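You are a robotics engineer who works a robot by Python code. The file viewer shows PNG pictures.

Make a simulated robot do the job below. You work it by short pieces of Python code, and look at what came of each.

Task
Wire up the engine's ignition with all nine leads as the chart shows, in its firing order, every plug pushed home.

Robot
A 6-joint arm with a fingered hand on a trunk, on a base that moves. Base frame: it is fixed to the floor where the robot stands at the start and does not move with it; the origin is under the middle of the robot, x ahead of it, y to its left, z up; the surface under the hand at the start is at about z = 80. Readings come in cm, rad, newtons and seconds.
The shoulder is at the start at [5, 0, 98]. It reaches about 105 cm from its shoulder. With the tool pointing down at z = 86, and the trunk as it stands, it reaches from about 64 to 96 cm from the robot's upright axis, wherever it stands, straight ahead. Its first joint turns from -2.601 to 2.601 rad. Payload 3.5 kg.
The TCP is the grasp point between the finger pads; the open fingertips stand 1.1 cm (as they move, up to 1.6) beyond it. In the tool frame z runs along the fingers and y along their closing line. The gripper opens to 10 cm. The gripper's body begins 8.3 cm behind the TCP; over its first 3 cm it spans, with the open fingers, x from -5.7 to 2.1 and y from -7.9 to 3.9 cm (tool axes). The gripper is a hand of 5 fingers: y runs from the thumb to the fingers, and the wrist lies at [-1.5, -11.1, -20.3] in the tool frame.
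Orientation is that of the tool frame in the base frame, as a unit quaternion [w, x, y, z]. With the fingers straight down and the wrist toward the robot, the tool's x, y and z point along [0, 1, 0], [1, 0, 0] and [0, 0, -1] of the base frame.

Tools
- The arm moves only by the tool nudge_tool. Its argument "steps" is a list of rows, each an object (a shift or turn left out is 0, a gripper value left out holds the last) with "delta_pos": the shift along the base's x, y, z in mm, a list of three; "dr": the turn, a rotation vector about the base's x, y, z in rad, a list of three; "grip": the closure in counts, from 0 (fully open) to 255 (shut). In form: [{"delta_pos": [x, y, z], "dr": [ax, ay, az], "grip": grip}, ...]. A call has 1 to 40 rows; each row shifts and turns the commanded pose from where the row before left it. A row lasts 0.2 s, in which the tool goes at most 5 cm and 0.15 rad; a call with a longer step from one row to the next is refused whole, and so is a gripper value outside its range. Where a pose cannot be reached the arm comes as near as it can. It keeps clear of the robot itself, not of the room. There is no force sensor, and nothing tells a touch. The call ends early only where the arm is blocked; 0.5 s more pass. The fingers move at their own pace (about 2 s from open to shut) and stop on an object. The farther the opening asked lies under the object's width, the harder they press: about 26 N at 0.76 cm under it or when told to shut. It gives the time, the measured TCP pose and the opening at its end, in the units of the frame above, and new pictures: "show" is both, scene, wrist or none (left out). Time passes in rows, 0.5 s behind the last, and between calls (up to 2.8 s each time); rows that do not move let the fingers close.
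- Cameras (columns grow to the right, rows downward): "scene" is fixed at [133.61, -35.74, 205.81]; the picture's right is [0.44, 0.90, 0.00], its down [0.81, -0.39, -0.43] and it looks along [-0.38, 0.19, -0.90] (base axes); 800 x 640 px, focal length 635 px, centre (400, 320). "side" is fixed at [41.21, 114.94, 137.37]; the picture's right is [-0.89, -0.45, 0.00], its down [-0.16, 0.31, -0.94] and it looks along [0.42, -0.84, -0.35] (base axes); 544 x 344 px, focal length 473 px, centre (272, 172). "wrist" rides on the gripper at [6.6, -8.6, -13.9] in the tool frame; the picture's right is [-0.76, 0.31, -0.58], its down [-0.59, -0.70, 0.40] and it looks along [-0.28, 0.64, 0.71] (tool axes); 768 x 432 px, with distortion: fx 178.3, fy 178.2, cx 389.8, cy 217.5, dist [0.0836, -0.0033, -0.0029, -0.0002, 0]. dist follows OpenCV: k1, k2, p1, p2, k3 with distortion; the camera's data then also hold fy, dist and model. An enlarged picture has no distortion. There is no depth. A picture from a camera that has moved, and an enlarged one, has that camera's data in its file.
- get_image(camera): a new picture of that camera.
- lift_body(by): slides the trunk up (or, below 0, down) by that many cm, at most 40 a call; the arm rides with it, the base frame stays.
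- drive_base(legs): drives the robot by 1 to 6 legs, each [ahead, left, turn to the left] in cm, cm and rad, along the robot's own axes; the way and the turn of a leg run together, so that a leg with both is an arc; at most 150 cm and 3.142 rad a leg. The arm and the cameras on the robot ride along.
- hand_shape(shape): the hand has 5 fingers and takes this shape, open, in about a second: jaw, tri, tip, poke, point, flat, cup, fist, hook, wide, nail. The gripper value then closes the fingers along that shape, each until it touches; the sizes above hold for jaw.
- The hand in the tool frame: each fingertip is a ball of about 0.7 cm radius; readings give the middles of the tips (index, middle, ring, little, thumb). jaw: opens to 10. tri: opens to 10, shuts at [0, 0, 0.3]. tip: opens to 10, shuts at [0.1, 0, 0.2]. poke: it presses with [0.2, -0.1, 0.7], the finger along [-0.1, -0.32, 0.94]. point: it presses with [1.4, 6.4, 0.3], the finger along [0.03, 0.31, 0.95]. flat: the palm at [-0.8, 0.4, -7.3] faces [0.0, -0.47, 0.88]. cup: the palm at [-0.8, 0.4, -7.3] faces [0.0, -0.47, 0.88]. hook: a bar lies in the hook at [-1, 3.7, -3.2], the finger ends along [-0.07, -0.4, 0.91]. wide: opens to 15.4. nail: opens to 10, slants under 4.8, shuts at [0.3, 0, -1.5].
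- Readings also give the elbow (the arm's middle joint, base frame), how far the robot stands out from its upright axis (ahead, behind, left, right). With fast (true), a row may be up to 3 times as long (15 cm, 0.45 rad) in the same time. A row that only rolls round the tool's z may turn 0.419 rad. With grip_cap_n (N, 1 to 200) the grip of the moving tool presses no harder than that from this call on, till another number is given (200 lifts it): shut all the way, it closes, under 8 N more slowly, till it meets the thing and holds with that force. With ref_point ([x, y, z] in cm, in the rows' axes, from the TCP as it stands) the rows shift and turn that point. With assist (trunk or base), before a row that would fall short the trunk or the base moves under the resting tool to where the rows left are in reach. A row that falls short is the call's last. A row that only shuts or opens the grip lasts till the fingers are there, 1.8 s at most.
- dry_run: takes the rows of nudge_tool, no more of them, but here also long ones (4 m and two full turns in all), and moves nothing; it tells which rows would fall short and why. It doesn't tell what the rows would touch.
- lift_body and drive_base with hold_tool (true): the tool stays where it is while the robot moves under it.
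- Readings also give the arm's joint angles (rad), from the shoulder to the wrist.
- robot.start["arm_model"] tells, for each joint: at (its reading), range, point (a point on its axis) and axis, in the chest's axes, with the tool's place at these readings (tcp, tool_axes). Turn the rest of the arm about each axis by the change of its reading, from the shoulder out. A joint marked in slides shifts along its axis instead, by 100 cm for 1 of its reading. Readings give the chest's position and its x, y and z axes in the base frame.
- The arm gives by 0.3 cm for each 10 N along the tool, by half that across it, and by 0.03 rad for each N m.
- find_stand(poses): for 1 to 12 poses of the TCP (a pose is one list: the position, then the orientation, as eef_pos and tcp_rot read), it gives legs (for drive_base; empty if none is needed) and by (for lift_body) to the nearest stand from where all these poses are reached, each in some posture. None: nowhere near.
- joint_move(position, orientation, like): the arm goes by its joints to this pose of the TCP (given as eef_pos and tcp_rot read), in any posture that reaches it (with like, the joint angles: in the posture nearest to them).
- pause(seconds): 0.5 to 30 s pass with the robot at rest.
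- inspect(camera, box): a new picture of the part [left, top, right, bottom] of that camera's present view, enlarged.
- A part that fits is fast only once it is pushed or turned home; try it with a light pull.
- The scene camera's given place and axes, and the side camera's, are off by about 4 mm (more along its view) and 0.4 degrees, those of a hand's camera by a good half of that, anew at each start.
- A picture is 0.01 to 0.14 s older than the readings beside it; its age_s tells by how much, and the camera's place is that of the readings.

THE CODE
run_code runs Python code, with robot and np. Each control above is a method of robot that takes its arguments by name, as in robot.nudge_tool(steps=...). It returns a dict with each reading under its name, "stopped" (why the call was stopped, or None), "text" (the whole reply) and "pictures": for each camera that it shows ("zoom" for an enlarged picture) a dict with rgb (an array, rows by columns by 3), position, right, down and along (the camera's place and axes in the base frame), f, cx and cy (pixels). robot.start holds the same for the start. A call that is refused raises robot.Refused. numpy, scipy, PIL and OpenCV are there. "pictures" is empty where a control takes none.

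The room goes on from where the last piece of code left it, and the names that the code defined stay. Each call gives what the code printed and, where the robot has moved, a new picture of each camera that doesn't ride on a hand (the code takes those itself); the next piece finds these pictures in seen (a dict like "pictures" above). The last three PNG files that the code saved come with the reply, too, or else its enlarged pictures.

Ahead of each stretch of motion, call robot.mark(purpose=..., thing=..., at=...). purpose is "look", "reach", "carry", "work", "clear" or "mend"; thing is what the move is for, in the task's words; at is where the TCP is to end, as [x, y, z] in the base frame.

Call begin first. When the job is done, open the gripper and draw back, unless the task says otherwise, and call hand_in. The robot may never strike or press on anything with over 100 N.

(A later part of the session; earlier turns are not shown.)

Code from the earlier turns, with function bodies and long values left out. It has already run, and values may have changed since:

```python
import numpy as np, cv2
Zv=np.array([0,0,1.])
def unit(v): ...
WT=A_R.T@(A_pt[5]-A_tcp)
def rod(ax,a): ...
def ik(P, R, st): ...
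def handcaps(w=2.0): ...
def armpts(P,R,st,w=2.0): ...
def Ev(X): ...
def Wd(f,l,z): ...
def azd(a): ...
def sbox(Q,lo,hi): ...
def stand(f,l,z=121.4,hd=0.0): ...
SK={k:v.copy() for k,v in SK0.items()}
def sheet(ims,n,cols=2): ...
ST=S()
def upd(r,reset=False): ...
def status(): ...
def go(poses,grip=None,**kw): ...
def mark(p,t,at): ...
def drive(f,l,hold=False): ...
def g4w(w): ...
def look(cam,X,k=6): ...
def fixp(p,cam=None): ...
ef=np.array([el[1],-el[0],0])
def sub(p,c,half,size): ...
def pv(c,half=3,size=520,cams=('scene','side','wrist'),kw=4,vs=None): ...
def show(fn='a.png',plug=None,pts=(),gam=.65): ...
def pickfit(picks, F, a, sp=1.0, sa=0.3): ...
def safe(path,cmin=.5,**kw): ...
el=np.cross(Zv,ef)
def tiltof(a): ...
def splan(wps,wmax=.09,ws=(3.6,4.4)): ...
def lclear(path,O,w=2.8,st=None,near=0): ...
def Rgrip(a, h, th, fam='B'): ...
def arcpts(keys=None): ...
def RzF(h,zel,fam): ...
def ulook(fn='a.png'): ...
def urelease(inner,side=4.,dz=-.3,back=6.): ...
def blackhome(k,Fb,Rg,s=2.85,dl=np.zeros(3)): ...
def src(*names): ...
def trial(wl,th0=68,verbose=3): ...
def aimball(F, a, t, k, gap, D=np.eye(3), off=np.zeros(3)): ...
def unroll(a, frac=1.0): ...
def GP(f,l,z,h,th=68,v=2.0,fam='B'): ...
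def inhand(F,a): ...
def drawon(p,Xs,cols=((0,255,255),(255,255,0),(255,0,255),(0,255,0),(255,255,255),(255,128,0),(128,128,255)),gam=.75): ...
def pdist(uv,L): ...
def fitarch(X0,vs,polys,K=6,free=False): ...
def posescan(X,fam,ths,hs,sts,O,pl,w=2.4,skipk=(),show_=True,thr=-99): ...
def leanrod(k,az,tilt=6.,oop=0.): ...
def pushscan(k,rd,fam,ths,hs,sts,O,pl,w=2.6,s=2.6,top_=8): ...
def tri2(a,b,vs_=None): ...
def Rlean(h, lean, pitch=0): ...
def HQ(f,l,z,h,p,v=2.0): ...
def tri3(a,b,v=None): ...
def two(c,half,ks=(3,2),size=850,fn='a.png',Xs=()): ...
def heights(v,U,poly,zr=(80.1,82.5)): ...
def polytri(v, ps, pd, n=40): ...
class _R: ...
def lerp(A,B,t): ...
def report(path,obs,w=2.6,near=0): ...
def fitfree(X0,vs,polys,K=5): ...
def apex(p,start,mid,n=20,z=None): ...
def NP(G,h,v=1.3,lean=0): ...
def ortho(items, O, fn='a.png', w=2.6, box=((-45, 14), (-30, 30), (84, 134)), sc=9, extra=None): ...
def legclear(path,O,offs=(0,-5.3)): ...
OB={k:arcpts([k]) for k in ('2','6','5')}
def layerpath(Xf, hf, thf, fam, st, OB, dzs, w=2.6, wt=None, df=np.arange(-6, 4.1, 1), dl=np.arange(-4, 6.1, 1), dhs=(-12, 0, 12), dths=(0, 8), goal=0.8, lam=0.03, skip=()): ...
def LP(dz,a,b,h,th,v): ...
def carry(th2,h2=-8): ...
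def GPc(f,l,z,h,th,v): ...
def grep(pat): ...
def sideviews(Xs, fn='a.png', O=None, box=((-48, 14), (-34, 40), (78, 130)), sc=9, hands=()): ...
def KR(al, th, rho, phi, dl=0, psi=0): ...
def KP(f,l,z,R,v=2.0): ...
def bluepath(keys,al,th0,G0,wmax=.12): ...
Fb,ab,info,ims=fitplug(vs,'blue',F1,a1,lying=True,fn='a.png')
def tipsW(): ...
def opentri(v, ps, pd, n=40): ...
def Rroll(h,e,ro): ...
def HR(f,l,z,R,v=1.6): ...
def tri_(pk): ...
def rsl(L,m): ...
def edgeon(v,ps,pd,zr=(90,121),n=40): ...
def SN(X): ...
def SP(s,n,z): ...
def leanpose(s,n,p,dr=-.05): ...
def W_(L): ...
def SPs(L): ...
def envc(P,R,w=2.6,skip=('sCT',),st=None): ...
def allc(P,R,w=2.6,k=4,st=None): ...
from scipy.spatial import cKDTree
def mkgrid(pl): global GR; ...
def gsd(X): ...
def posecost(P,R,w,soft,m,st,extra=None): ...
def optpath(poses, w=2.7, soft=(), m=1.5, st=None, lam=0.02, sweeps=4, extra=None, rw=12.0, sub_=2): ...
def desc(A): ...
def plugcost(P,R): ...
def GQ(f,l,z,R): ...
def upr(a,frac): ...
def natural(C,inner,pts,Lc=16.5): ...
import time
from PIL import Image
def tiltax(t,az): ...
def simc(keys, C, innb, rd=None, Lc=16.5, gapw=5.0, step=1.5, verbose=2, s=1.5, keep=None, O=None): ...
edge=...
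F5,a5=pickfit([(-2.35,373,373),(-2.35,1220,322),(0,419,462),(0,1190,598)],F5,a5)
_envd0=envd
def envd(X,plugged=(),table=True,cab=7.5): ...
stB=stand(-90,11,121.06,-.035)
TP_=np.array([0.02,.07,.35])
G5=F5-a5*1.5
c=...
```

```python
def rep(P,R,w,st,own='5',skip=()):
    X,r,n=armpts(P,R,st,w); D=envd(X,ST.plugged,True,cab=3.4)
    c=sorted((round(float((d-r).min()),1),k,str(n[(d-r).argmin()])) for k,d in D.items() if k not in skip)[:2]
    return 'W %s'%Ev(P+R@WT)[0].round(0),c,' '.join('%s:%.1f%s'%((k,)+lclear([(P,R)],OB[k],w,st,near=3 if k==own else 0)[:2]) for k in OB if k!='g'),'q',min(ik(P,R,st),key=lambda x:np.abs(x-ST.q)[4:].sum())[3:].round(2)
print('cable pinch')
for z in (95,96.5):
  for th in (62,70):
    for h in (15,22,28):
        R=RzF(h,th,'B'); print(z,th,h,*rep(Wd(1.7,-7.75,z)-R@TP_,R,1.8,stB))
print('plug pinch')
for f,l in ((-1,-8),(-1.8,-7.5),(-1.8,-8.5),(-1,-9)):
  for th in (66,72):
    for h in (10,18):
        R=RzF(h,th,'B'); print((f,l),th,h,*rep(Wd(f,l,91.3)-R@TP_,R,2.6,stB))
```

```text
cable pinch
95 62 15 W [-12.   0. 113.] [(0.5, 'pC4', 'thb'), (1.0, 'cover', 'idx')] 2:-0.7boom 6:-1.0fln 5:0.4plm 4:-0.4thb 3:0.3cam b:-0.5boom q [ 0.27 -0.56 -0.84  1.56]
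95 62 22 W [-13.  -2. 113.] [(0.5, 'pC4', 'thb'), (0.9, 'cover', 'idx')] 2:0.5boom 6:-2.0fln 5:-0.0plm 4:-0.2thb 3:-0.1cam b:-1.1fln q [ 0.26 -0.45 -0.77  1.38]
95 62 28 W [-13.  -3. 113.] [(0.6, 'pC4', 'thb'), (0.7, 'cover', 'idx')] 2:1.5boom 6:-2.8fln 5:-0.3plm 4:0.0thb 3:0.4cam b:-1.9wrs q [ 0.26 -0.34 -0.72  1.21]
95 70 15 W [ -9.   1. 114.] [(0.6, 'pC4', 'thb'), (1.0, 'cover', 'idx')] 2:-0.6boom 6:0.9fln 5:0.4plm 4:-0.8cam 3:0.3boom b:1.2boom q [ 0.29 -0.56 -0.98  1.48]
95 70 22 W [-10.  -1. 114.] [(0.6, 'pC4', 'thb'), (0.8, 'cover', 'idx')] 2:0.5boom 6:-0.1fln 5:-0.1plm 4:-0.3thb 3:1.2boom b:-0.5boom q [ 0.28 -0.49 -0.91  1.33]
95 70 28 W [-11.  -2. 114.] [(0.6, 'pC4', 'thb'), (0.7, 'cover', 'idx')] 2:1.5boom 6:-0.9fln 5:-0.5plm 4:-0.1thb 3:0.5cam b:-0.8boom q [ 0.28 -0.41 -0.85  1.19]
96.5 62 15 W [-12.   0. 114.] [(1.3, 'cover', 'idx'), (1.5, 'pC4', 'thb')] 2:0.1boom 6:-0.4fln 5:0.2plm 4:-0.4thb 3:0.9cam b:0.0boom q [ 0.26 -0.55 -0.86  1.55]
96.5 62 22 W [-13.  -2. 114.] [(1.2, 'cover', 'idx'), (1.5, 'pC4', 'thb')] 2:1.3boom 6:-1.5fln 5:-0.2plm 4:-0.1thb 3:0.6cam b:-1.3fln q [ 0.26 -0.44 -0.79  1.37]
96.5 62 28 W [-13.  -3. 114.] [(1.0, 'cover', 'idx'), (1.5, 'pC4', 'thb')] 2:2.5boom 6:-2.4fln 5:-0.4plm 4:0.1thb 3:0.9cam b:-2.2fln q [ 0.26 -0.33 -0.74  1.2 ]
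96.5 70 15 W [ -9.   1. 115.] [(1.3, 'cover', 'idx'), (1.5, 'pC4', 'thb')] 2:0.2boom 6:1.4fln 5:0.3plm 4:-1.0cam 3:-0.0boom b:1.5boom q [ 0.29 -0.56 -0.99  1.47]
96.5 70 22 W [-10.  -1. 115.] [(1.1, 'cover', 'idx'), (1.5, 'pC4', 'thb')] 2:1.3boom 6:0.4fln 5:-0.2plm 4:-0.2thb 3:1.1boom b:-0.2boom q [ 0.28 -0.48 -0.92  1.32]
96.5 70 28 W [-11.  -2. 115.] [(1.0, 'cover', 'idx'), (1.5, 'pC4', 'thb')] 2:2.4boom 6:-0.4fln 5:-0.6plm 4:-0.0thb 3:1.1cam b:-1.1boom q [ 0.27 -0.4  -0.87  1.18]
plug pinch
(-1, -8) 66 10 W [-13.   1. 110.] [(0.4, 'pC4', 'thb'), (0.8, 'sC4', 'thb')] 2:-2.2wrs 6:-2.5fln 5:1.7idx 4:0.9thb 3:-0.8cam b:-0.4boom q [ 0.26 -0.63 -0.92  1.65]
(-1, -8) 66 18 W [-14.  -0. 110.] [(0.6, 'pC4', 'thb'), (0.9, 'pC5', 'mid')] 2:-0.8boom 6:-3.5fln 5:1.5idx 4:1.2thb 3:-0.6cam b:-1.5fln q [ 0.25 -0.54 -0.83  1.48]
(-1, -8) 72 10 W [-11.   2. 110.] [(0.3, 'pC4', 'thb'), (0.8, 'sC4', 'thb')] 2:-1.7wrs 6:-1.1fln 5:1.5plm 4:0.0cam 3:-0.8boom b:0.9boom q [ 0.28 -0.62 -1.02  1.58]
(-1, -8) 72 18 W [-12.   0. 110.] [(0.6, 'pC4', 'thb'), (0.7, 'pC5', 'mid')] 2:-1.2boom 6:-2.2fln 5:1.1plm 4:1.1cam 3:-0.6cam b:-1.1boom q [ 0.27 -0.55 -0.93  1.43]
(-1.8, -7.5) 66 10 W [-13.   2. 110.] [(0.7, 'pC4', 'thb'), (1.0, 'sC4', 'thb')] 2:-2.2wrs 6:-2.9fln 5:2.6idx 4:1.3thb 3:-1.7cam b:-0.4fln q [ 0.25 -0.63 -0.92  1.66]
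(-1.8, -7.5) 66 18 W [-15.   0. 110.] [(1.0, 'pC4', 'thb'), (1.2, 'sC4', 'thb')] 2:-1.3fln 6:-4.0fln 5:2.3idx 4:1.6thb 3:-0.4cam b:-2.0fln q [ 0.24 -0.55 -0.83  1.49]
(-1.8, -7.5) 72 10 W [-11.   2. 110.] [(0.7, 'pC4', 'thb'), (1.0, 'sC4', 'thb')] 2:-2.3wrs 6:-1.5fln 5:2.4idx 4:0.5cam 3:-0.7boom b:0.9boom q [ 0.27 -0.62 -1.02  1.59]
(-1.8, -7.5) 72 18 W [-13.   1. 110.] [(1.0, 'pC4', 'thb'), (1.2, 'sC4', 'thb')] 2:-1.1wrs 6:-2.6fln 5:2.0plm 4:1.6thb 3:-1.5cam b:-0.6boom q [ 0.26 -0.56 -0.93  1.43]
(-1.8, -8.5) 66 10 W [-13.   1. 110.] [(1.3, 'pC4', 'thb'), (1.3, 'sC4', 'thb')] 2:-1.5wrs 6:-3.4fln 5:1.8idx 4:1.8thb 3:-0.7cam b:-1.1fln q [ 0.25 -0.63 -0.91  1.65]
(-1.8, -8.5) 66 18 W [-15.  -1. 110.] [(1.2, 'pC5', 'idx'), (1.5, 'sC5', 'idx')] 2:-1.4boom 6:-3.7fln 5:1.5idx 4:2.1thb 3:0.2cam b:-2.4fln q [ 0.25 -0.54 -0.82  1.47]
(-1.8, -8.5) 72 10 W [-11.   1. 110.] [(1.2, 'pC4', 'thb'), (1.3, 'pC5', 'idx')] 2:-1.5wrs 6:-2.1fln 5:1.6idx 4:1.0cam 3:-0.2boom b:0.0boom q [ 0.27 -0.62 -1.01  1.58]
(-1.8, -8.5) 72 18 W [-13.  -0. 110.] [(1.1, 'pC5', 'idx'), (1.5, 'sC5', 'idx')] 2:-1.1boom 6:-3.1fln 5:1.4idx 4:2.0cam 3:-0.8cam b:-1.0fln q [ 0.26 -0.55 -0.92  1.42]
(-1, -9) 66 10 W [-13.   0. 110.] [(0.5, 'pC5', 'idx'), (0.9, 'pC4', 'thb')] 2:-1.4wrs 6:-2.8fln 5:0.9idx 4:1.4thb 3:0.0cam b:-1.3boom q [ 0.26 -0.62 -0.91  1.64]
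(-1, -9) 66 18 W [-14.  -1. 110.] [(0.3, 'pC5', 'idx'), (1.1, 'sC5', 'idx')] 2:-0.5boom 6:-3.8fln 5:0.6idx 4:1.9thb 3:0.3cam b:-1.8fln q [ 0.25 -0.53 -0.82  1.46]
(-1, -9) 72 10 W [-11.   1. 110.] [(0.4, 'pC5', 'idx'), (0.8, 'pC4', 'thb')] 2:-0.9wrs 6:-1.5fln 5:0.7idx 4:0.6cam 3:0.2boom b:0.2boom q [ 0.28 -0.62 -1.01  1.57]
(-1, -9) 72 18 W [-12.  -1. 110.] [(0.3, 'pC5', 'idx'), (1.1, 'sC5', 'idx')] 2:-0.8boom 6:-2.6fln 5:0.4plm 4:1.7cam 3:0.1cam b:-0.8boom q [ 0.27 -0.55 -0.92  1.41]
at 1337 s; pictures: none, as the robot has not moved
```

```python
mkgrid(ST.plugged)
for k,hs in (('T5',(18,25,32)),('T4',(55,65,75))):
    for th in (58,68):
        for h in hs:
            R=RzF(h,th,'B'); print(k,th,h,*rep(SK[k]+Zv*1.5-R@TP_,R,2.2,stB,skip=('s'+k,)))
TR={k:cKDTree(OB[k]) for k in OB}
Rc5=RzF(20,70,'B'); Pc5=Wd(1.72,-7.78,96)-Rc5@TP_
Ph=Pc5-Rc5[:,2]*1.2-azd(20)*2.2
guess=[(ST.Pc,ST.Rc),(Wd(-20,0,103),RzF(12,66,'B')),(Wd(-16.5,0,108),RzF(14,64,'B')),(Wd(-11,-1.5,108),RzF(17,66,'B')),(Wd(-6,-4.5,104),RzF(19,69,'B')),(Wd(-3,-7,100),RzF(20,70,'B')),(Ph,Rc5)]
soft=[(TR[k],wt,1.2,0) for k,wt in (('2',1),('6',1),('b',1),('3',1),('4',2),('5',2))]
t0=time.time(); A=optpath(guess,2.2,soft,st=stB,sweeps=4); print(time.time()-t0); desc(A)
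pth=splan([(P,R,2.2) for P,R in A[1:]])
for P,R in pth[::2]: print(Ev(P)[0].round(1),*rep(P,R,2.2,stB,own=''))
```

```text
T5 58 18 W [-34.  10. 111.] [(0.5, 'pTC', 'idx'), (1.3, 'sTC', 'idx')] 2:4.5idx 6:4.7idx 5:21.0idx 4:17.5idx 3:2.6idx b:1.1idx q [ 0.04 -0.66 -0.76  1.76]
T5 58 25 W [-35.   8. 111.] [(0.4, 'pTC', 'idx'), (1.2, 'sTC', 'idx')] 2:4.2idx 6:4.5idx 5:20.8idx 4:17.4idx 3:2.4idx b:0.9idx q [ 0.04 -0.54 -0.67  1.56]
T5 58 32 W [-35.   6. 111.] [(0.2, 'pTC', 'idx'), (1.2, 'sTC', 'idx')] 2:3.8mid 6:4.3idx 5:20.7idx 4:17.2idx 3:2.2idx b:0.7idx q [ 0.03 -0.38 -0.59  1.32]
T5 68 18 W [-31.  11. 113.] [(0.5, 'pTC', 'idx'), (1.3, 'sTC', 'idx')] 2:4.2idx 6:4.5idx 5:21.0idx 4:17.5idx 3:2.6idx b:0.9idx q [ 0.07 -0.62 -0.94  1.62]
T5 68 25 W [-32.  10. 113.] [(0.3, 'pTC', 'idx'), (1.2, 'sTC', 'idx')] 2:3.9idx 6:4.3idx 5:20.8idx 4:17.3idx 3:2.4idx b:0.8idx q [ 0.06 -0.55 -0.86  1.46]
T5 68 32 W [-33.   8. 113.] [(0.2, 'pTC', 'idx'), (1.2, 'sTC', 'idx')] 2:3.6mid 6:4.1idx 5:20.5plm 4:17.2idx 3:2.2idx b:0.7idx q [ 0.05 -0.45 -0.78  1.28]
T4 58 55 W [-35.  -7. 111.] [(0.9, 'pT2', 'idx'), (1.2, 'sT1', 'thb')] 2:2.1idx 6:5.2idx 5:17.5mid 4:16.3idx 3:6.6thb b:3.3thb q [ 0.06  0.46 -0.64  0.18]
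T4 58 65 W [-34. -10. 111.] [(-0.6, 'chart', 'fln'), (0.7, 'pT2', 'idx')] 2:1.7idx 6:4.9idx 5:16.9mid 4:16.1mid 3:6.6idx b:3.1idx q [ 0.08  0.63 -0.75 -0.1 ]
T4 58 75 W [-33. -12. 111.] [(-2.6, 'chart', 'fln'), (0.5, 'pT2', 'idx')] 2:1.4idx 6:4.7idx 5:16.3plm 4:15.4mid 3:6.3idx b:2.9idx q [ 0.1   0.74 -0.89 -0.31]
T4 68 55 W [-33.  -4. 113.] [(0.9, 'pT2', 'idx'), (1.2, 'sT1', 'thb')] 2:1.8idx 6:5.2idx 5:17.4plm 4:16.2idx 3:6.6thb b:3.3thb q [ 0.07  0.17 -0.69  0.35]
T4 68 65 W [-33.  -7. 113.] [(0.7, 'pT2', 'idx'), (1.4, 'chart', 'fln')] 2:1.5idx 6:4.9idx 5:16.9mid 4:15.9idx 3:6.5idx b:3.1idx q [ 0.08  0.37 -0.75  0.04]
T4 68 75 W [-32.  -9. 113.] [(-0.0, 'chart', 'fln'), (0.5, 'pT2', 'idx')] 2:1.2idx 6:4.5idx 5:16.3plm 4:15.2mid 3:6.2idx b:2.8plm q [ 0.1   0.52 -0.84 -0.22]
92.18908762931824
    [-20.   -0.3  98. ] h 10 e 68 yel -0
    [-18.1   1.2 103.1] h 16 e 65 yel -1
    [-16.    2.7 108.3] h 22 e 62 yel -2
    [-12.8  -4.1 109. ] h 32 e 59 yel -6
    [ -5.5  -1.4 106.9] h -23 e 71 yel 10
    [ -1.3  -5.7 102.1] h 19 e 77 yel -0
    [-0.9 -8.7 97.4] h 20 e 70 yel 0
[-19.9  -0.3  98. ] W [-31.   9. 116.] [(2.6, 'pTC', 'idx'), (3.8, 'pT2', 'idx')] 2:3.6idx 6:5.7idx 5:20.9idx 4:18.6idx 3:4.6thb b:2.2idx q [ 0.07 -0.64 -1.06  1.67]
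[-19.7  -0.1  98.6] W [-31.   9. 117.] [(2.8, 'pTC', 'idx'), (3.9, 'pT2', 'idx')] 2:3.5idx 6:5.5idx 5:20.8idx 4:18.5idx 3:4.5thb b:2.0idx q [ 0.07 -0.63 -1.06  1.66]
[-19.    0.5 100.6] W [-31.   9. 119.] [(4.0, 'pTC', 'idx'), (5.0, 'pT2', 'idx')] 2:3.0idx 6:5.0idx 5:19.9plm 4:18.0idx 3:4.2thb b:1.3idx q [ 0.07 -0.6  -1.06  1.63]
[-17.7   1.3 103.9] W [-30.   9. 122.] [(7.1, 'pTC', 'idx'), (7.4, 'pT3', 'thb')] 2:2.4idx 6:4.5idx 5:18.3plm 4:16.6idx 3:4.4thb b:1.3idx q [ 0.07 -0.55 -1.06  1.57]
[-16.1   1.1 106.9] W [-29.   8. 125.] [(10.0, 'pTC', 'idx'), (10.1, 'pT3', 'thb')] 2:1.9idx 6:4.5idx 5:16.2idx 4:15.0idx 3:4.5thb b:1.7idx q [ 0.08 -0.47 -1.05  1.49]
[-14.3  -0.7 108.4] W [-28.   5. 126.] [(10.6, 'chart', 'lit'), (11.5, 'pT2', 'idx')] 2:1.6thb 6:3.7idx 5:13.7idx 4:13.0idx 3:4.7thb b:0.3idx q [ 0.1  -0.4  -1.03  1.41]
[-12.1  -2.6 108.5] W [-25.   4. 126.] [(11.2, 'chart', 'lit'), (11.7, 'pT6', 'thb')] 2:1.9thb 6:1.6idx 5:11.2idx 4:10.9idx 3:5.0thb b:-1.0idx q [ 0.12 -0.41 -1.04  1.39]
[ -9.5  -2.8 108. ] W [-22.   6. 126.] [(11.4, 'pT6', 'thb'), (12.1, 'pT2', 'thb')] 2:2.0thb 6:1.1idx 5:8.8idx 4:8.4idx 3:4.3thb b:-0.8rng q [ 0.16 -0.55 -1.1   1.48]
[ -6.7  -2.4 106.9] W [-17.   8. 125.] [(11.2, 'pT6', 'thb'), (12.5, 'pC4', 'idx')] 2:2.4thb 6:1.2mid 5:6.4plm 4:5.6idx 3:3.2thb b:-1.0lit q [ 0.2  -0.68 -1.18  1.54]
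[ -4.2  -3.3 105. ] W [-14.   8. 123.] [(9.8, 'pC4', 'idx'), (11.1, 'pC3', 'thb')] 2:1.0fln 6:0.4lit 5:3.3plm 4:3.2idx 3:1.4thb b:-0.2plm q [ 0.24 -0.68 -1.2   1.51]
[ -2.2  -5.2 102.3] W [-12.   4. 121.] [(6.7, 'pC4', 'thb'), (7.7, 'cover', 'idx')] 2:1.8fln 6:-0.8plm 5:1.7plm 4:2.1thb 3:1.3fln b:1.6plm q [ 0.26 -0.6  -1.13  1.42]
[-1.2 -7.2 99.6] W [-12.   1. 118.] [(3.9, 'pC4', 'thb'), (5.0, 'cover', 'idx')] 2:1.7boom 6:-0.5plm 5:1.0plm 4:0.8cam 3:1.8cam b:0.1fln q [ 0.26 -0.53 -1.03  1.36]
[-0.9 -8.4 97.9] W [-12.  -1. 117.] [(2.7, 'pC4', 'thb'), (3.2, 'pC5', 'idx')] 2:2.2boom 6:-0.8plm 5:0.3plm 4:1.4cam 3:1.1cam b:-1.0fln q [ 0.26 -0.5  -0.96  1.34]
[-0.9 -8.6 97.5] W [-13.  -1. 116.] [(2.5, 'pC4', 'thb'), (2.7, 'pC5', 'idx')] 2:2.2boom 6:-1.1plm 5:0.2plm 4:1.7cam 3:0.9cam b:-1.4fln q [ 0.26 -0.49 -0.94  1.34]
at 1337 s; pictures: none, as the robot has not moved
```

```python
def HP(f,l,z,h,e,roll=0,v=2.2):
    R=RzF(h,e,'B'); R=rod(azd(h),np.radians(roll))@R; return (Wd(f,l,z),R,v)
def worst(pth,w,st,own='',keys=None,near=3):
    o={}
    for k in (keys or [k for k in OB if k!='g']):
        b=(99,)
        for i,(P,R) in enumerate(pth):
            X,r,n=armpts(P,R,st,w); d=TR[k].query(X)[0]-r-.35
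            if k==own: d[np.linalg.norm(X-P,axis=1)<near]=99
            j=d.argmin()
            if d[j]<b[0]: b=(round(float(d[j]),1),str(n[j]),i)
        o[k]=b
    return o
for name,wps in {'a':[HP(-19,0,106,12,68),HP(-14,0,110.5,14,69),HP(-7,-2,109.5,17,72),HP(-3,-4.5,104,20,74),HP(-1.5,-7,99.5,20,72,v=1.5)],
 'b':[HP(-19,.5,106,12,68),HP(-13,.5,110,12,70),HP(-6,-1.5,108,14,75),HP(-2.5,-4.5,103,16,77),HP(-1.2,-7,99,18,73,v=1.5)],
 'c':[HP(-19,1,105,12,68),HP(-13,.5,109,14,70),HP(-6,-1.5,107,16,76),HP(-2.5,-4.5,102,18,78),HP(-1.2,-7,98.5,20,73,v=1.5)]}.items():
    pth=splan(wps+[(Wd(-.6,-8.4,97.3),Rc5,1.)]); print(name,len(pth),worst(pth,2.2,stB))
```

```text
a 28 {'2': (1.1, 'thb', 11), '6': (-1.2, 'plm', 18), '5': (0.1, 'plm', 26), '4': (1.3, 'thb', 22), '3': (0.8, 'cam', 24), 'b': (-1.4, 'plm', 15)}
b 28 {'2': (0.1, 'thb', 11), '6': (-0.8, 'plm', 18), '5': (0.1, 'plm', 26), '4': (0.8, 'cam', 21), '3': (0.8, 'cam', 25), 'b': (-1.1, 'fln', 27)}
c 27 {'2': (-0.5, 'thb', 10), '6': (-0.9, 'plm', 17), '5': (0.1, 'plm', 25), '4': (0.9, 'cam', 20), '3': (0.8, 'cam', 22), 'b': (-1.2, 'plm', 14)}
at 1337 s; pictures: none, as the robot has not moved
```

```python
Pv=Wd(-.6,-8.4,97.3)
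mark('reach','red plug of lead 5',Pv)
drive(-90,11,hold=True)
wps=[HP(-19,.4,106,12,68),HP(-13,.2,110.3,12,70),HP(-6,-1.6,108,14,75),HP(-2.5,-4.5,103,16,77),HP(-1.2,-7,99,18,73,v=1.5),(Pv,Rc5,1.)]
pth=splan(wps); print(worst(pth,2.2,ST.st))
if safe(pth,.5,w=2.2):
    go(pth,grip=g4w(2.3))
    pv(Wd(1.7,-7.75,95),4,600); show('a.png',pts=list(tipsW())+[Wd(1.72,-7.78,96)])
```

```text
t 1338.3 P [ 79.49 -20.97  97.7 ] E [-19.867  -0.183  97.7  ] err [0. 0. 0.] rerr [0. 0. 0.] w 2.13 stopped None
   q [ 0.255  1.478  0.     0.066 -0.639 -1.052  1.677] stand [-90.066  10.926 121.11 ] -0.034 idx [0.01 1.89 0.39] thb [-0.03 -1.91  0.31]
{'2': (0.3, 'thb', 11), '6': (-0.9, 'plm', 18), '5': (0.1, 'plm', 26), '4': (0.8, 'cam', 21), '3': (0.8, 'cam', 25), 'b': (-1.1, 'fln', 27)}
rows 28 clear (0.6, 'pC5', 'mid', 27) qmargin (np.float64(0.333), 3, array([ 0.25,  1.5 ,  0.  ,  0.07, -0.63, -1.07,  1.66])) jump 0.04 qend [ 0.38  1.5   0.    0.26 -0.5  -0.94  1.35]
   self 6.86
t 1344.4 P [ 96.11 -33.35  97.51] E [-0.811 -8.329 97.51 ] err [-0.188  0.118  0.21 ] rerr [-0.004  0.005 -0.012] w 2.5 stopped None
   q [ 0.372  1.503  0.     0.262 -0.508 -0.955  1.36 ] stand [-89.99   11.078 121.05 ] -0.034 idx [0.01 1.89 0.39] thb [-0.03 -1.91  0.31]
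at 1344 s; pictures: scene, side, a.png
```

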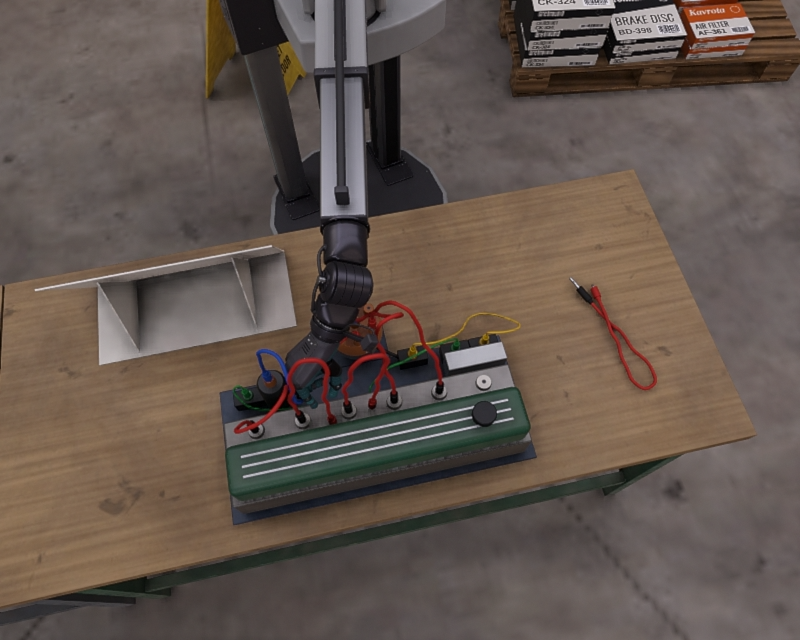

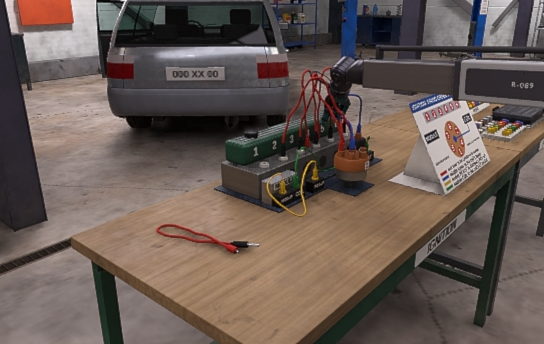

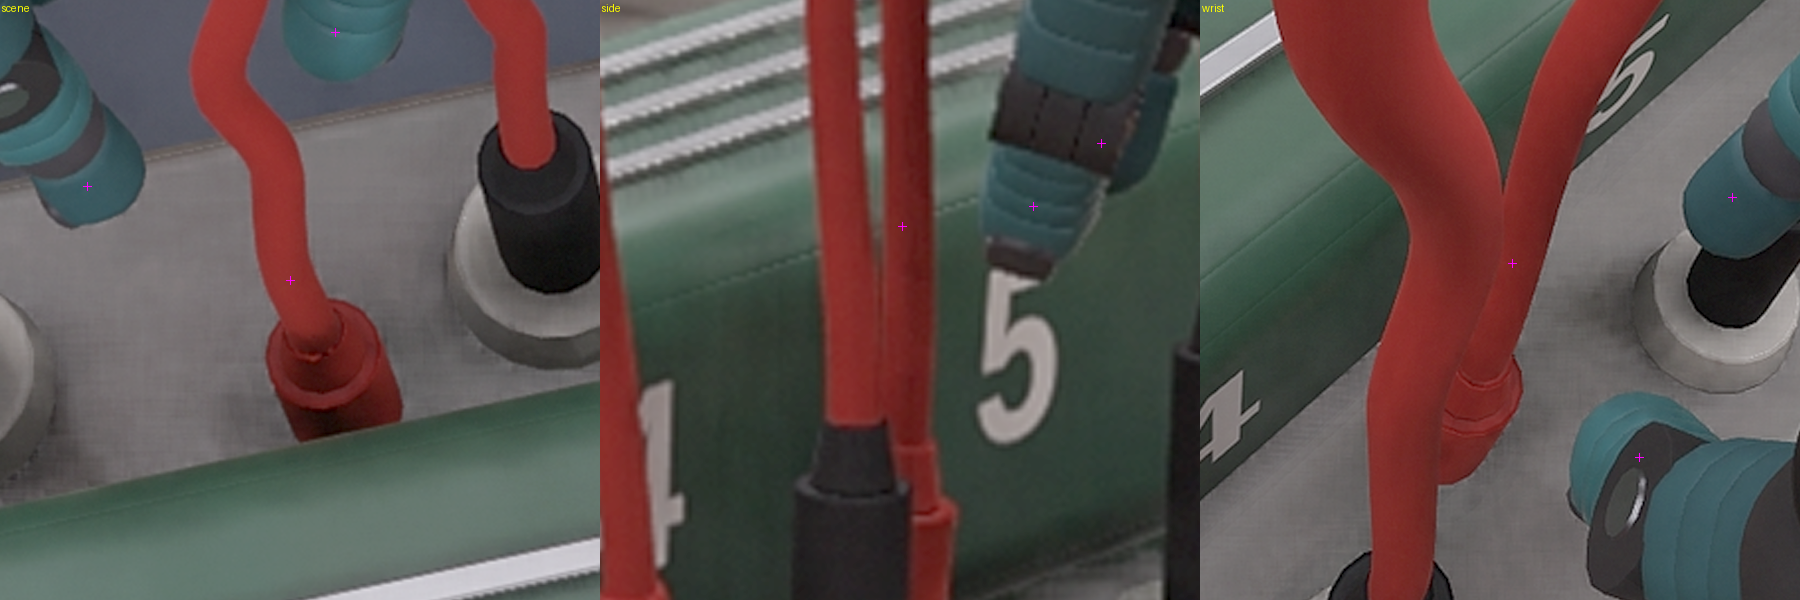

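```python
a=robot.inspect(camera='scene',box=[220,290,400,450]); b=robot.inspect(camera='side',box=[270,55,400,185]); c=robot.get_image(camera='wrist')
Image.fromarray(np.clip(255*(a['pictures']['zoom']['rgb']/255.)**.7,0,255).astype(np.uint8)).resize((1260,1120),Image.LANCZOS).save('a.png'); 
im=Image.fromarray(np.clip(255*(b['pictures']['zoom']['rgb']/255.)**.7,0,255).astype(np.uint8)); print(im.size); im.resize((1000,1000),Image.LANCZOS).save('b.png')
Image.fromarray(c['pictures']['wrist']['rgb']).resize((1536,864),Image.LANCZOS).save('c.png')
```

```text
(544, 344)
at 1344 s; pictures: a.png, b.png, c.png
```

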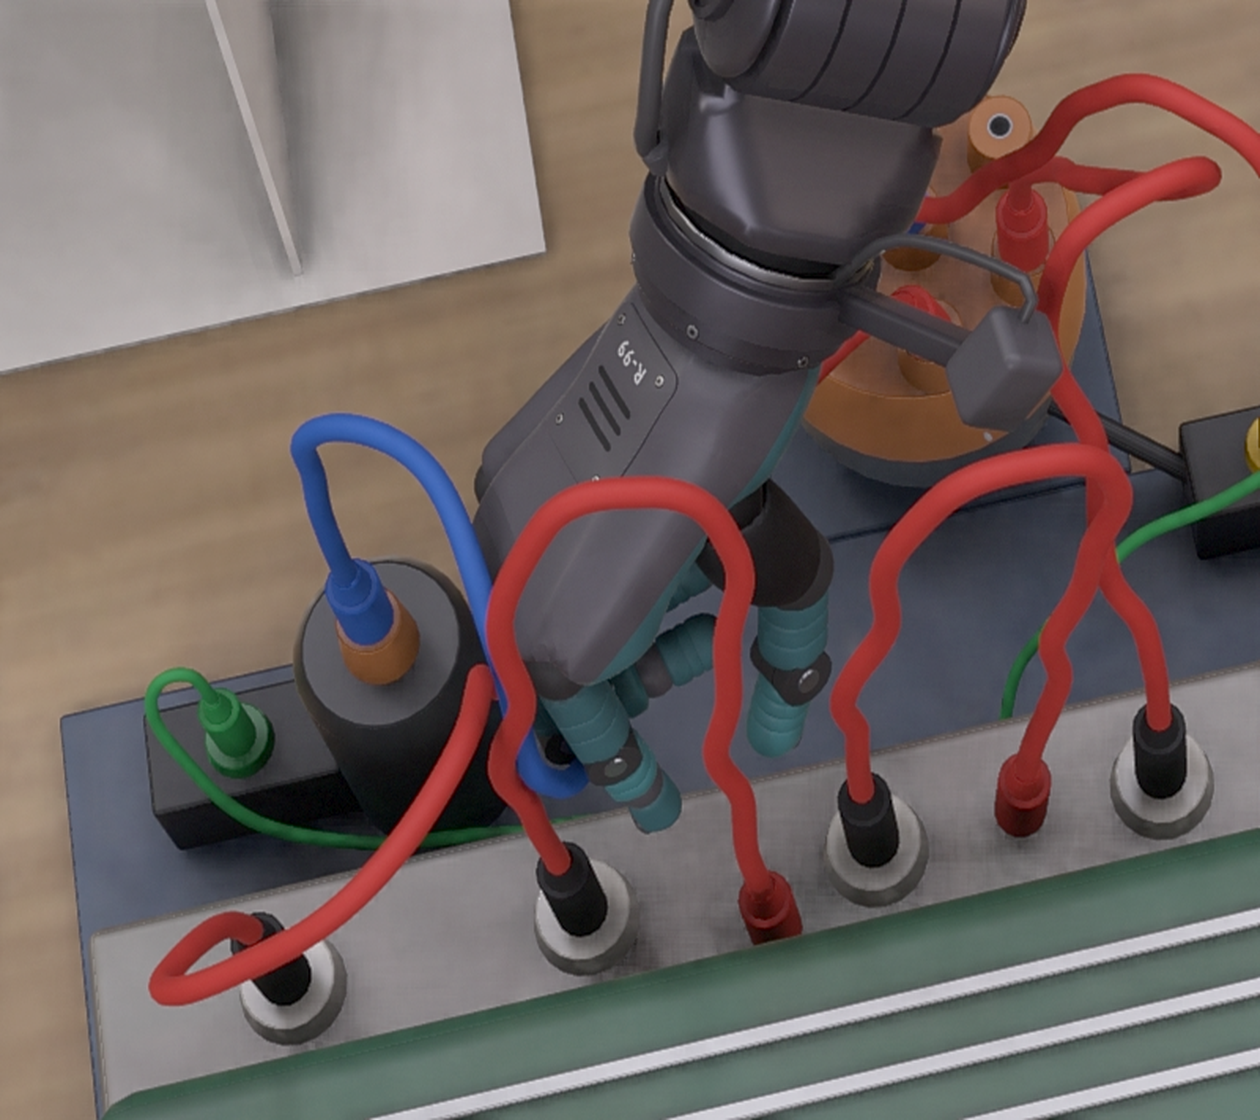

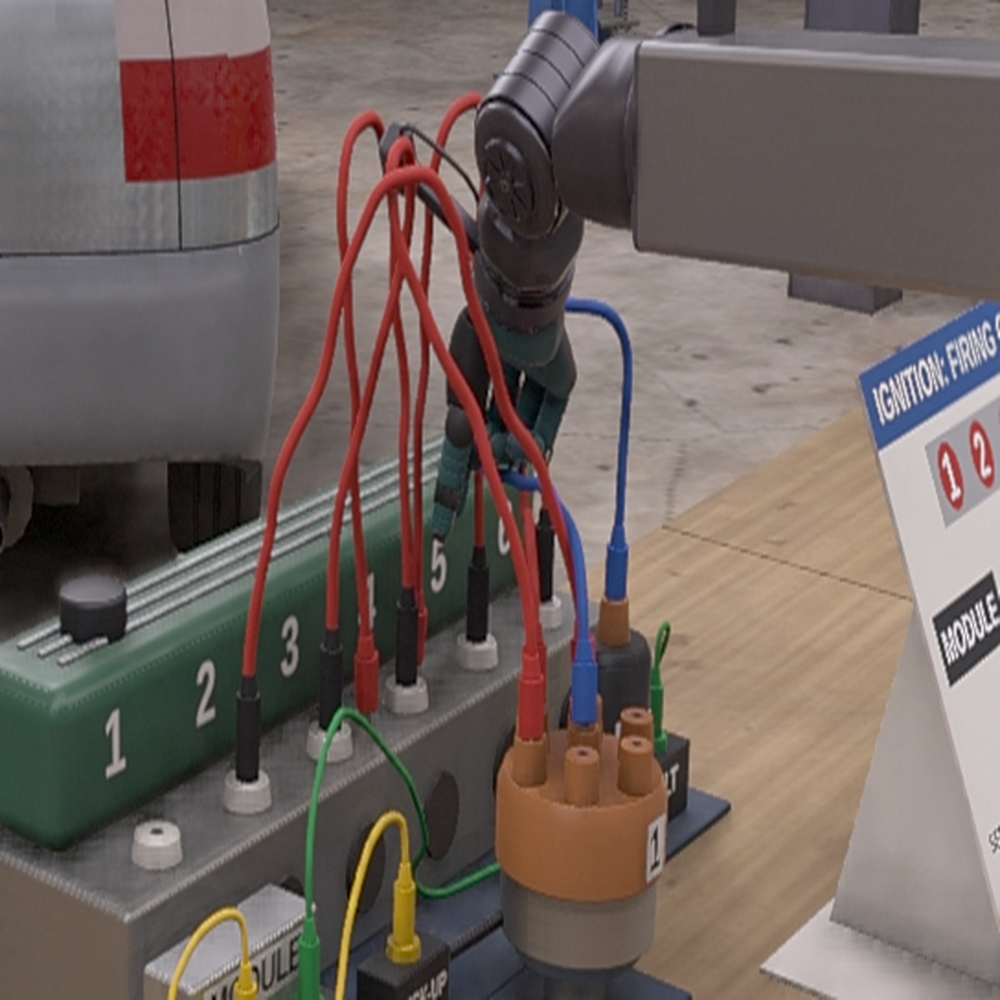

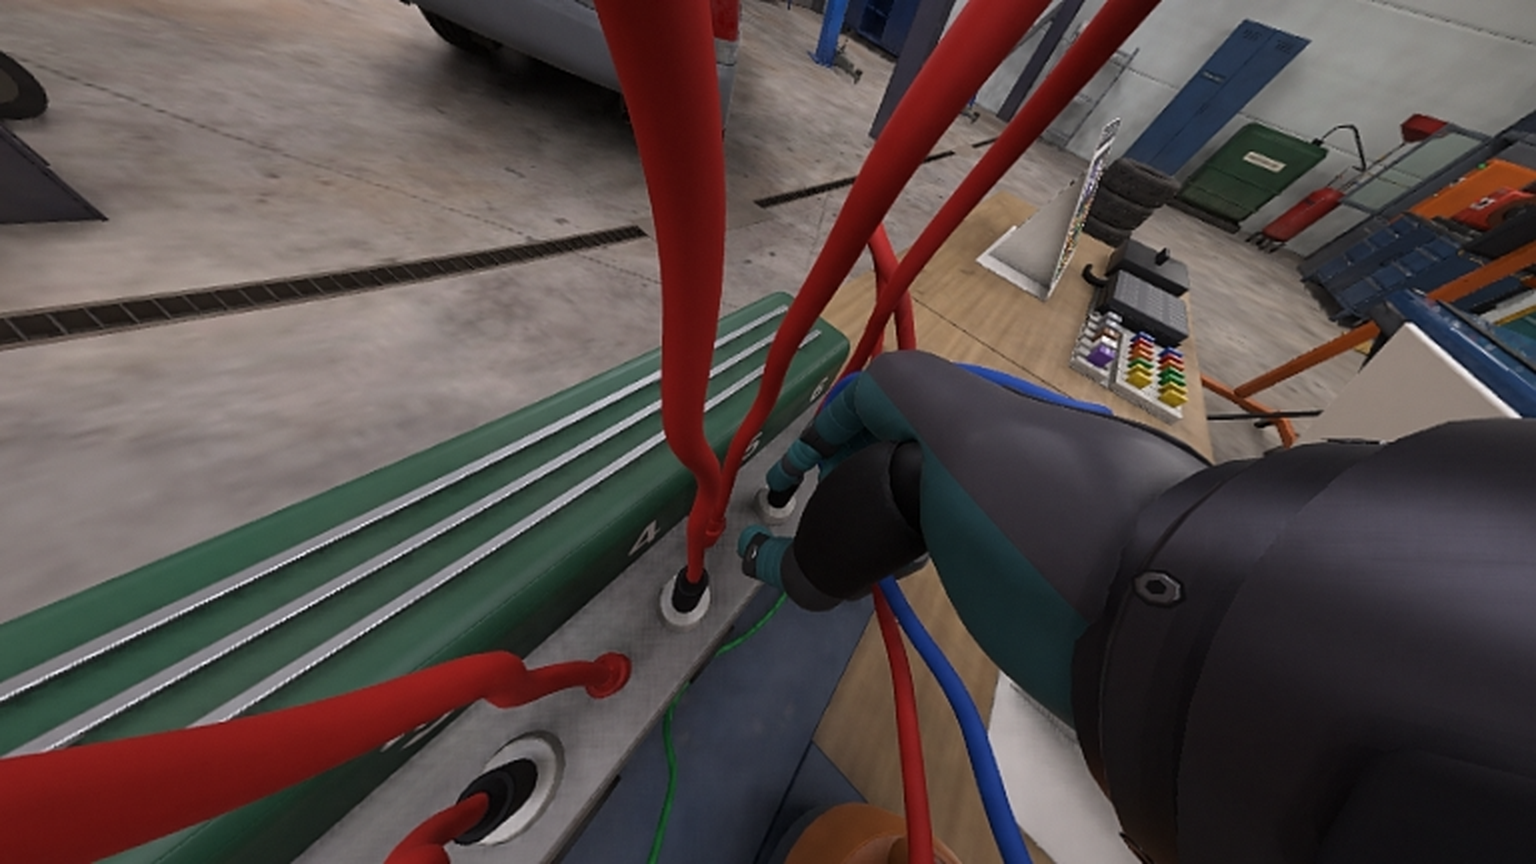

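```python
r=robot.get_image(camera='wrist'); print({k:(np.round(v,3).tolist() if k in('eef_pos','tcp_rot') else '') for k,v in r.items()})
upd(r); status()
ims=[]
for k in ('TC','T6','CT','C6'):
    c=SK[k]+Zv*2
    for cn in ('side','scene'):
        p=sub(fixp(look(cn,c,4)),c,3.2,420); ims.append(drawon(p,[SK[k]+np.outer(np.arange(0,4,.5),Zv)]))
sheet(ims,'a.png',4)
```

```text
{'stopped': '', 'text': '', 'taken': '', 'pictures': ''}
Traceback (most recent call last):
  File "code607", line 2, in <module>
    upd(r); status()
    ~~~^^^
KeyError: 'eef_pos'
at 1344 s; pictures: none, as the robot has not moved
```

```python
ims=[]
for k in ('TC','T6','CT','C6'):
    c=SK[k]+Zv*2
    for cn in ('side','scene'):
        p=sub(fixp(look(cn,c,4)),c,3.2,420); ims.append(drawon(p,[SK[k]+np.outer(np.arange(0,4,.5),Zv)]))
sheet(ims,'a.png',4)
print([ (n,np.round(a,1).tolist(),np.round(b,1).tolist(),r) for n,a,b,r in handcaps(2.3)])
```

```text
[('idx', [0.1, 1.8, 0.2], [0.2, 2.1, -1.0], 0.74), ('idx', [0.2, 2.1, -1.0], [0.5, 2.5, -3.3], 0.8), ('idx', [0.5, 2.5, -3.3], [0.9, 2.8, -7.9], 1.0), ('thb', [0.0, -2.0, 0.3], [0.0, -2.9, -1.2], 0.78), ('thb', [0.0, -2.9, -1.2], [0.0, -2.9, -1.2], 0.92), ('thb', [0.0, -2.9, -1.2], [0.0, -3.8, -4.2], 0.88), ('thb', [0.0, -3.8, -4.2], [0.0, -3.7, -5.0], 1.15), ('thb', [0.0, -3.4, -5.9], [0.0, -2.9, -8.2], 1.5), ('mid', [-0.8, -1.2, -3.0], [-1.2, 3.3, -3.1], 0.8), ('mid', [-1.2, 3.3, -3.1], [-1.1, 3.0, -7.6], 0.95), ('rng', [-2.4, -1.5, -3.5], [-2.9, 2.4, -3.8], 0.8), ('rng', [-2.9, 2.4, -3.8], [-3.0, 2.2, -8.0], 0.95), ('lit', [-3.4, -1.6, -5.0], [-4.8, 1.3, -5.0], 0.78), ('lit', [-4.8, 1.3, -5.0], [-5.0, 1.1, -8.6], 0.92), ('plm', [0.9, 2.6, -8.1], [0.0, -4.6, -12.0], 1.6), ('plm', [-1.1, 2.7, -7.9], [-1.5, -4.6, -12.0], 1.6), ('plm',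 [-3.0, 2.0, -8.2], [-2.5, -4.6, -12.0], 1.6), ('plm', [-4.6, 1.0, -8.7], [-3.2, -4.6, -12.0], 1.4), ('fln', [-1.5, -6.6, -14.3], [-1.5, -8.5, -16.8], 3.9), ('wrs', [-1.5, -11.1, -20.3], [-1.5, -11.1, -20.3], 3.9), ('cam', [6.7, -8.9, -14.4], [6.9, -10.3, -16.2], 1.5), ('cam', [6.6, -9.0, -14.5], [1.5, -7.5, -15.5], 0.6)]
at 1344 s; pictures: a.png
```

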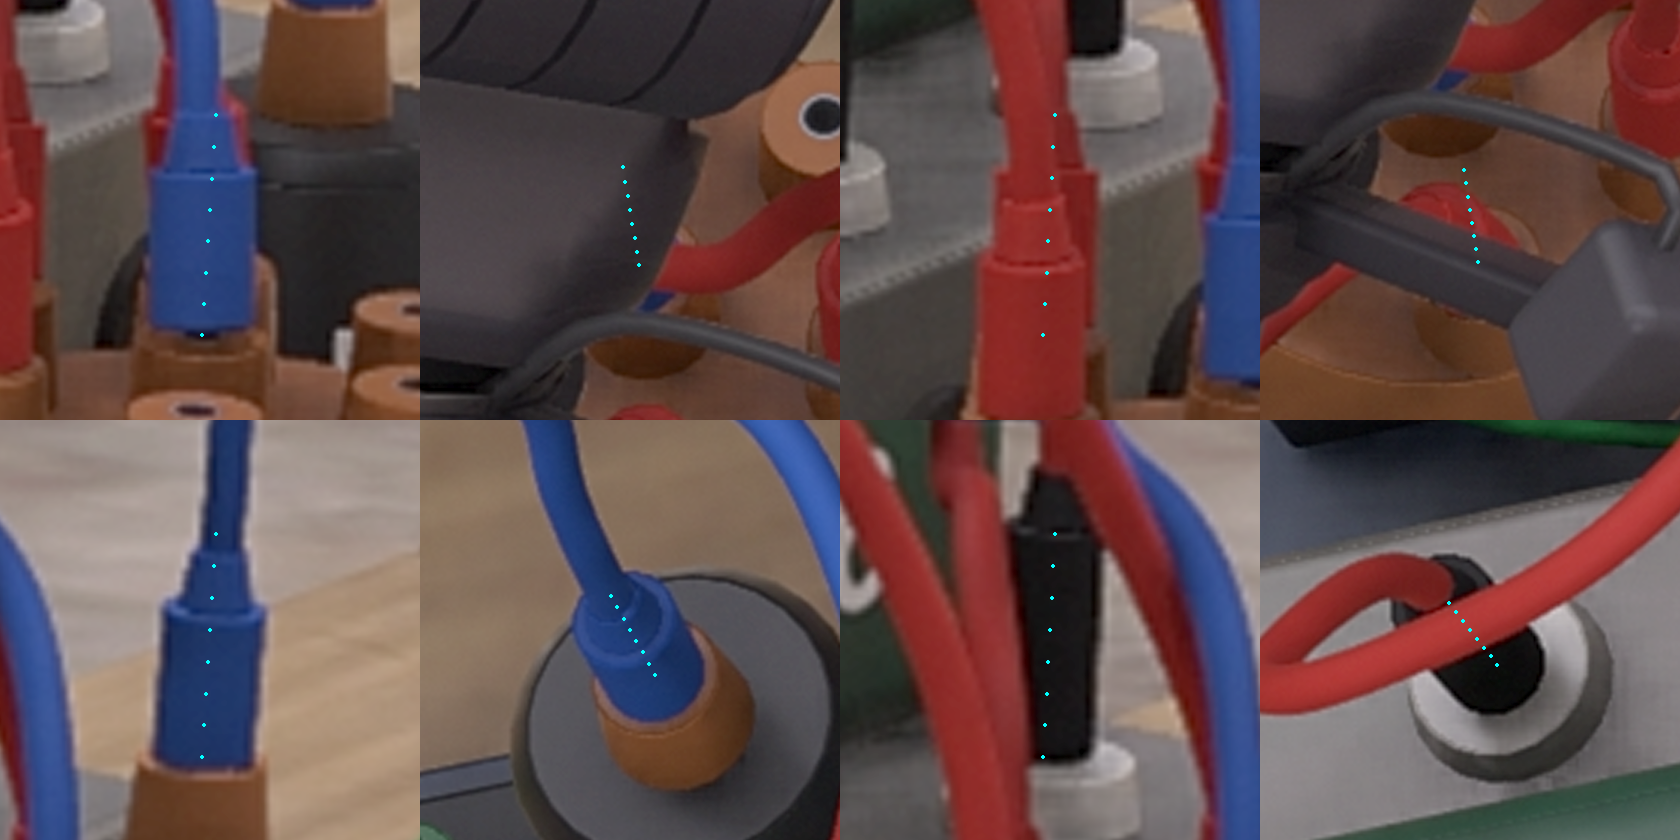

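```python
c=SK['TC']+Zv*1.5+ef*1
p=sub(fixp(look('side',c,6)),c,5.5,1400)
th=np.linspace(0,2*np.pi,40)
ring=lambda k,z,r:SK[k]+Zv*z+r*(np.outer(np.cos(th),ef)+np.outer(np.sin(th),el))
drawon(p,[np.vstack([ring(k,0,.8),ring(k,2.35,.8),ring(k,3.3,.45)]) for k in ('TC','T6','T3','T2')]).save('a.png')
c=SK['TC']+Zv*1.5+ef*1
p=sub(look('wrist',c,3),c,6,1000)
drawon(p,[np.vstack([ring(k,0,.8),ring(k,2.35,.8),ring(k,3.3,.45)]) for k in ('TC','T6','T3','T2')]).save('b.png')
```

```text
Traceback (most recent call last):
  File "code609", line 7, in <module>
    p=sub(look('wrist',c,3),c,6,1000)
TypeError: 'NoneType' object is not subscriptable
at 1344 s; pictures: a.png
```

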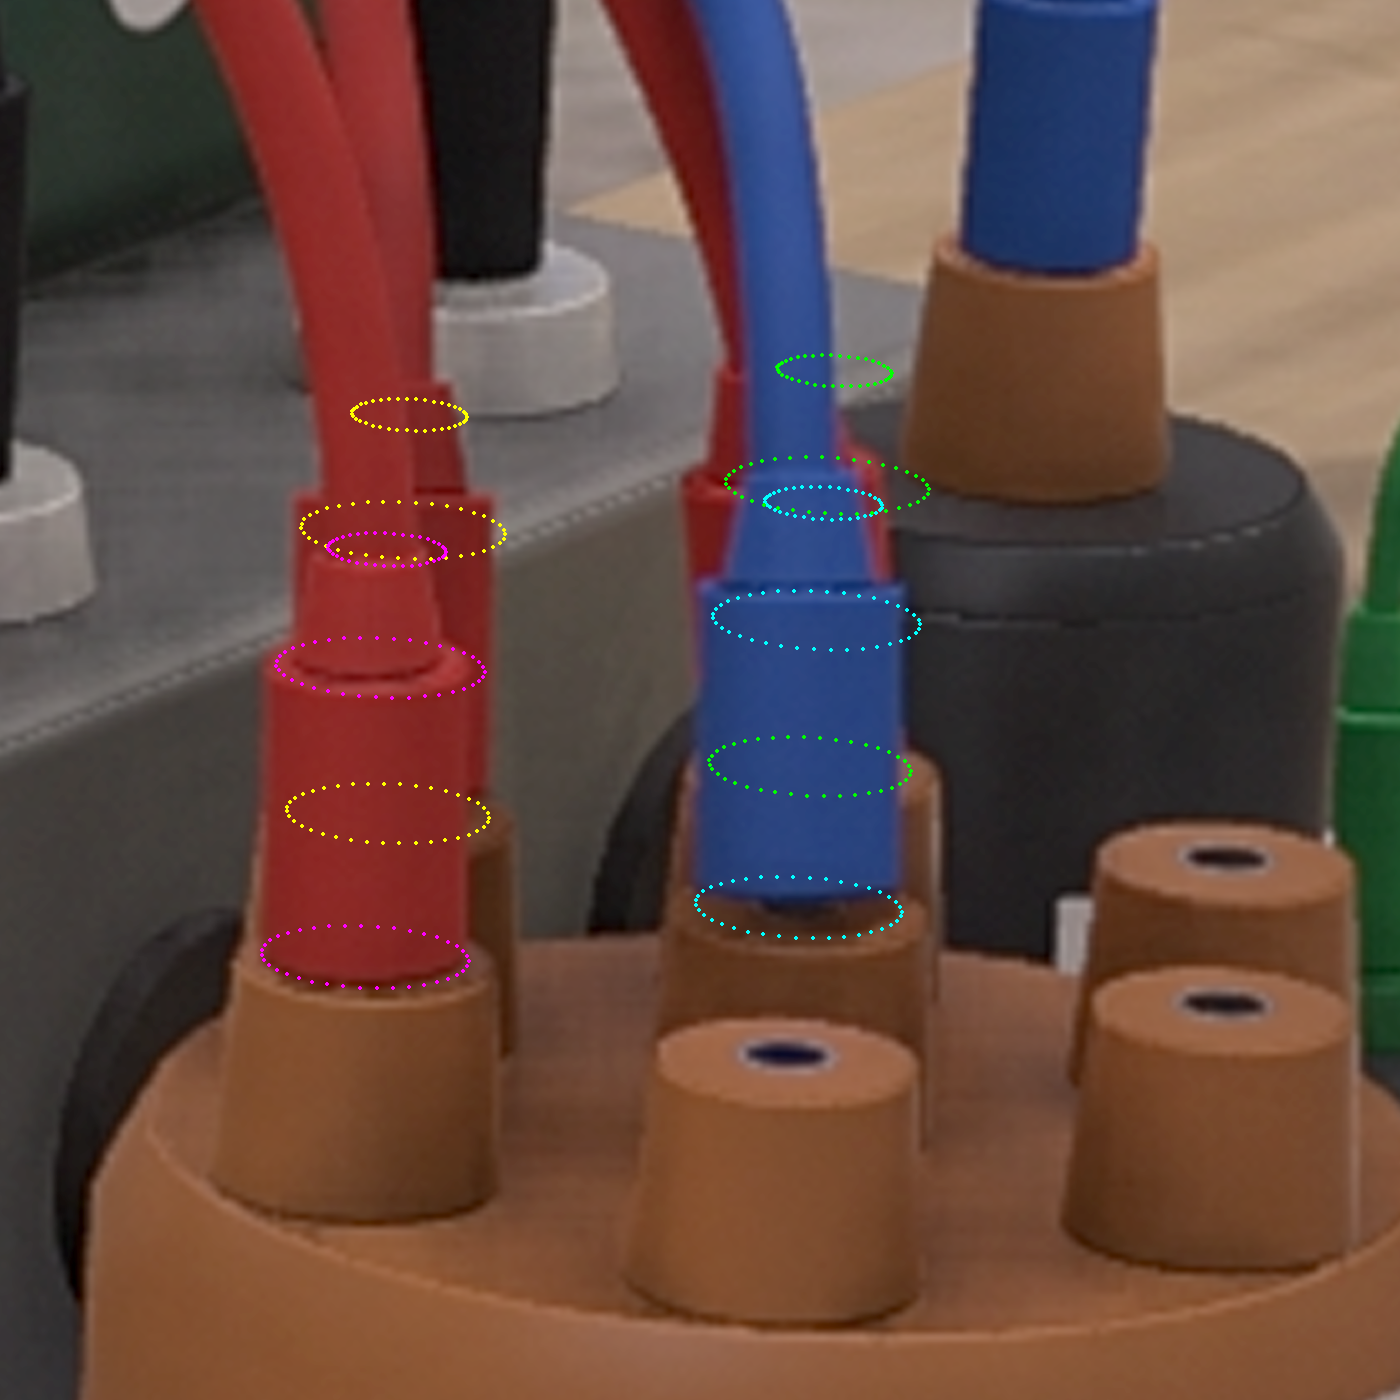

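```python
wps=[HP(-1.2,-7,99,18,73,v=1.0),HP(-2.5,-4.5,103,16,77,v=1.5),HP(-5.5,-1.6,108,14,75,v=1.8),HP(-5.5,-1.2,114,12,76,v=1.8)]
mark('mend','leads 6 and blue, caught under the fingers',wps[-1][0])
pth=splan(wps); print(worst(pth,2.3,ST.st))
if safe(pth,.3,w=2.3):
    go(pth)
    c=SK['TC']+Zv*1.5+ef*1
    p=sub(fixp(look('side',c,6)),c,5.5,1000)
    drawon(p,[np.vstack([ring(k,0,.8),ring(k,2.35,.8),ring(k,3.3,.45)]) for k in ('TC','T6','T3','T2')]).save('b.png')
    v=two(Wd(-8,-5,104),20,ks=(2,2),size=950,Xs=[OB[k][::2] for k in '6b2354'])
```

```text
{'2': (1.3, 'boom', 6), '6': (-0.8, 'plm', 8), '5': (0.1, 'plm', 0), '4': (0.8, 'cam', 5), '3': (0.8, 'cam', 0), 'b': (-1.0, 'fln', 0)}
rows 21 clear (0.62, 'pC5', 'mid', 0) qmargin (np.float64(0.353), 4, array([ 0.36,  1.52,  0.  ,  0.26, -0.51, -1.  ,  1.36])) jump 0.04 qend [ 0.26  1.74  0.    0.24 -0.57 -1.36  1.4 ]
   self 6.86
t 1349.0 P [ 93.21 -25.37 114.08] E [ -5.498  -1.249 114.08 ] err [-0.01  -0.049  0.08 ] rerr [-0.003 -0.002  0.   ] w 2.23 stopped None
   q [ 0.253  1.742  0.     0.241 -0.576 -1.361  1.403] stand [-90.083  10.994 120.97 ] -0.034 idx [0.01 1.89 0.39] thb [-0.02 -2.01  0.31]
at 1349 s; pictures: scene, side, b.png, a.png
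```

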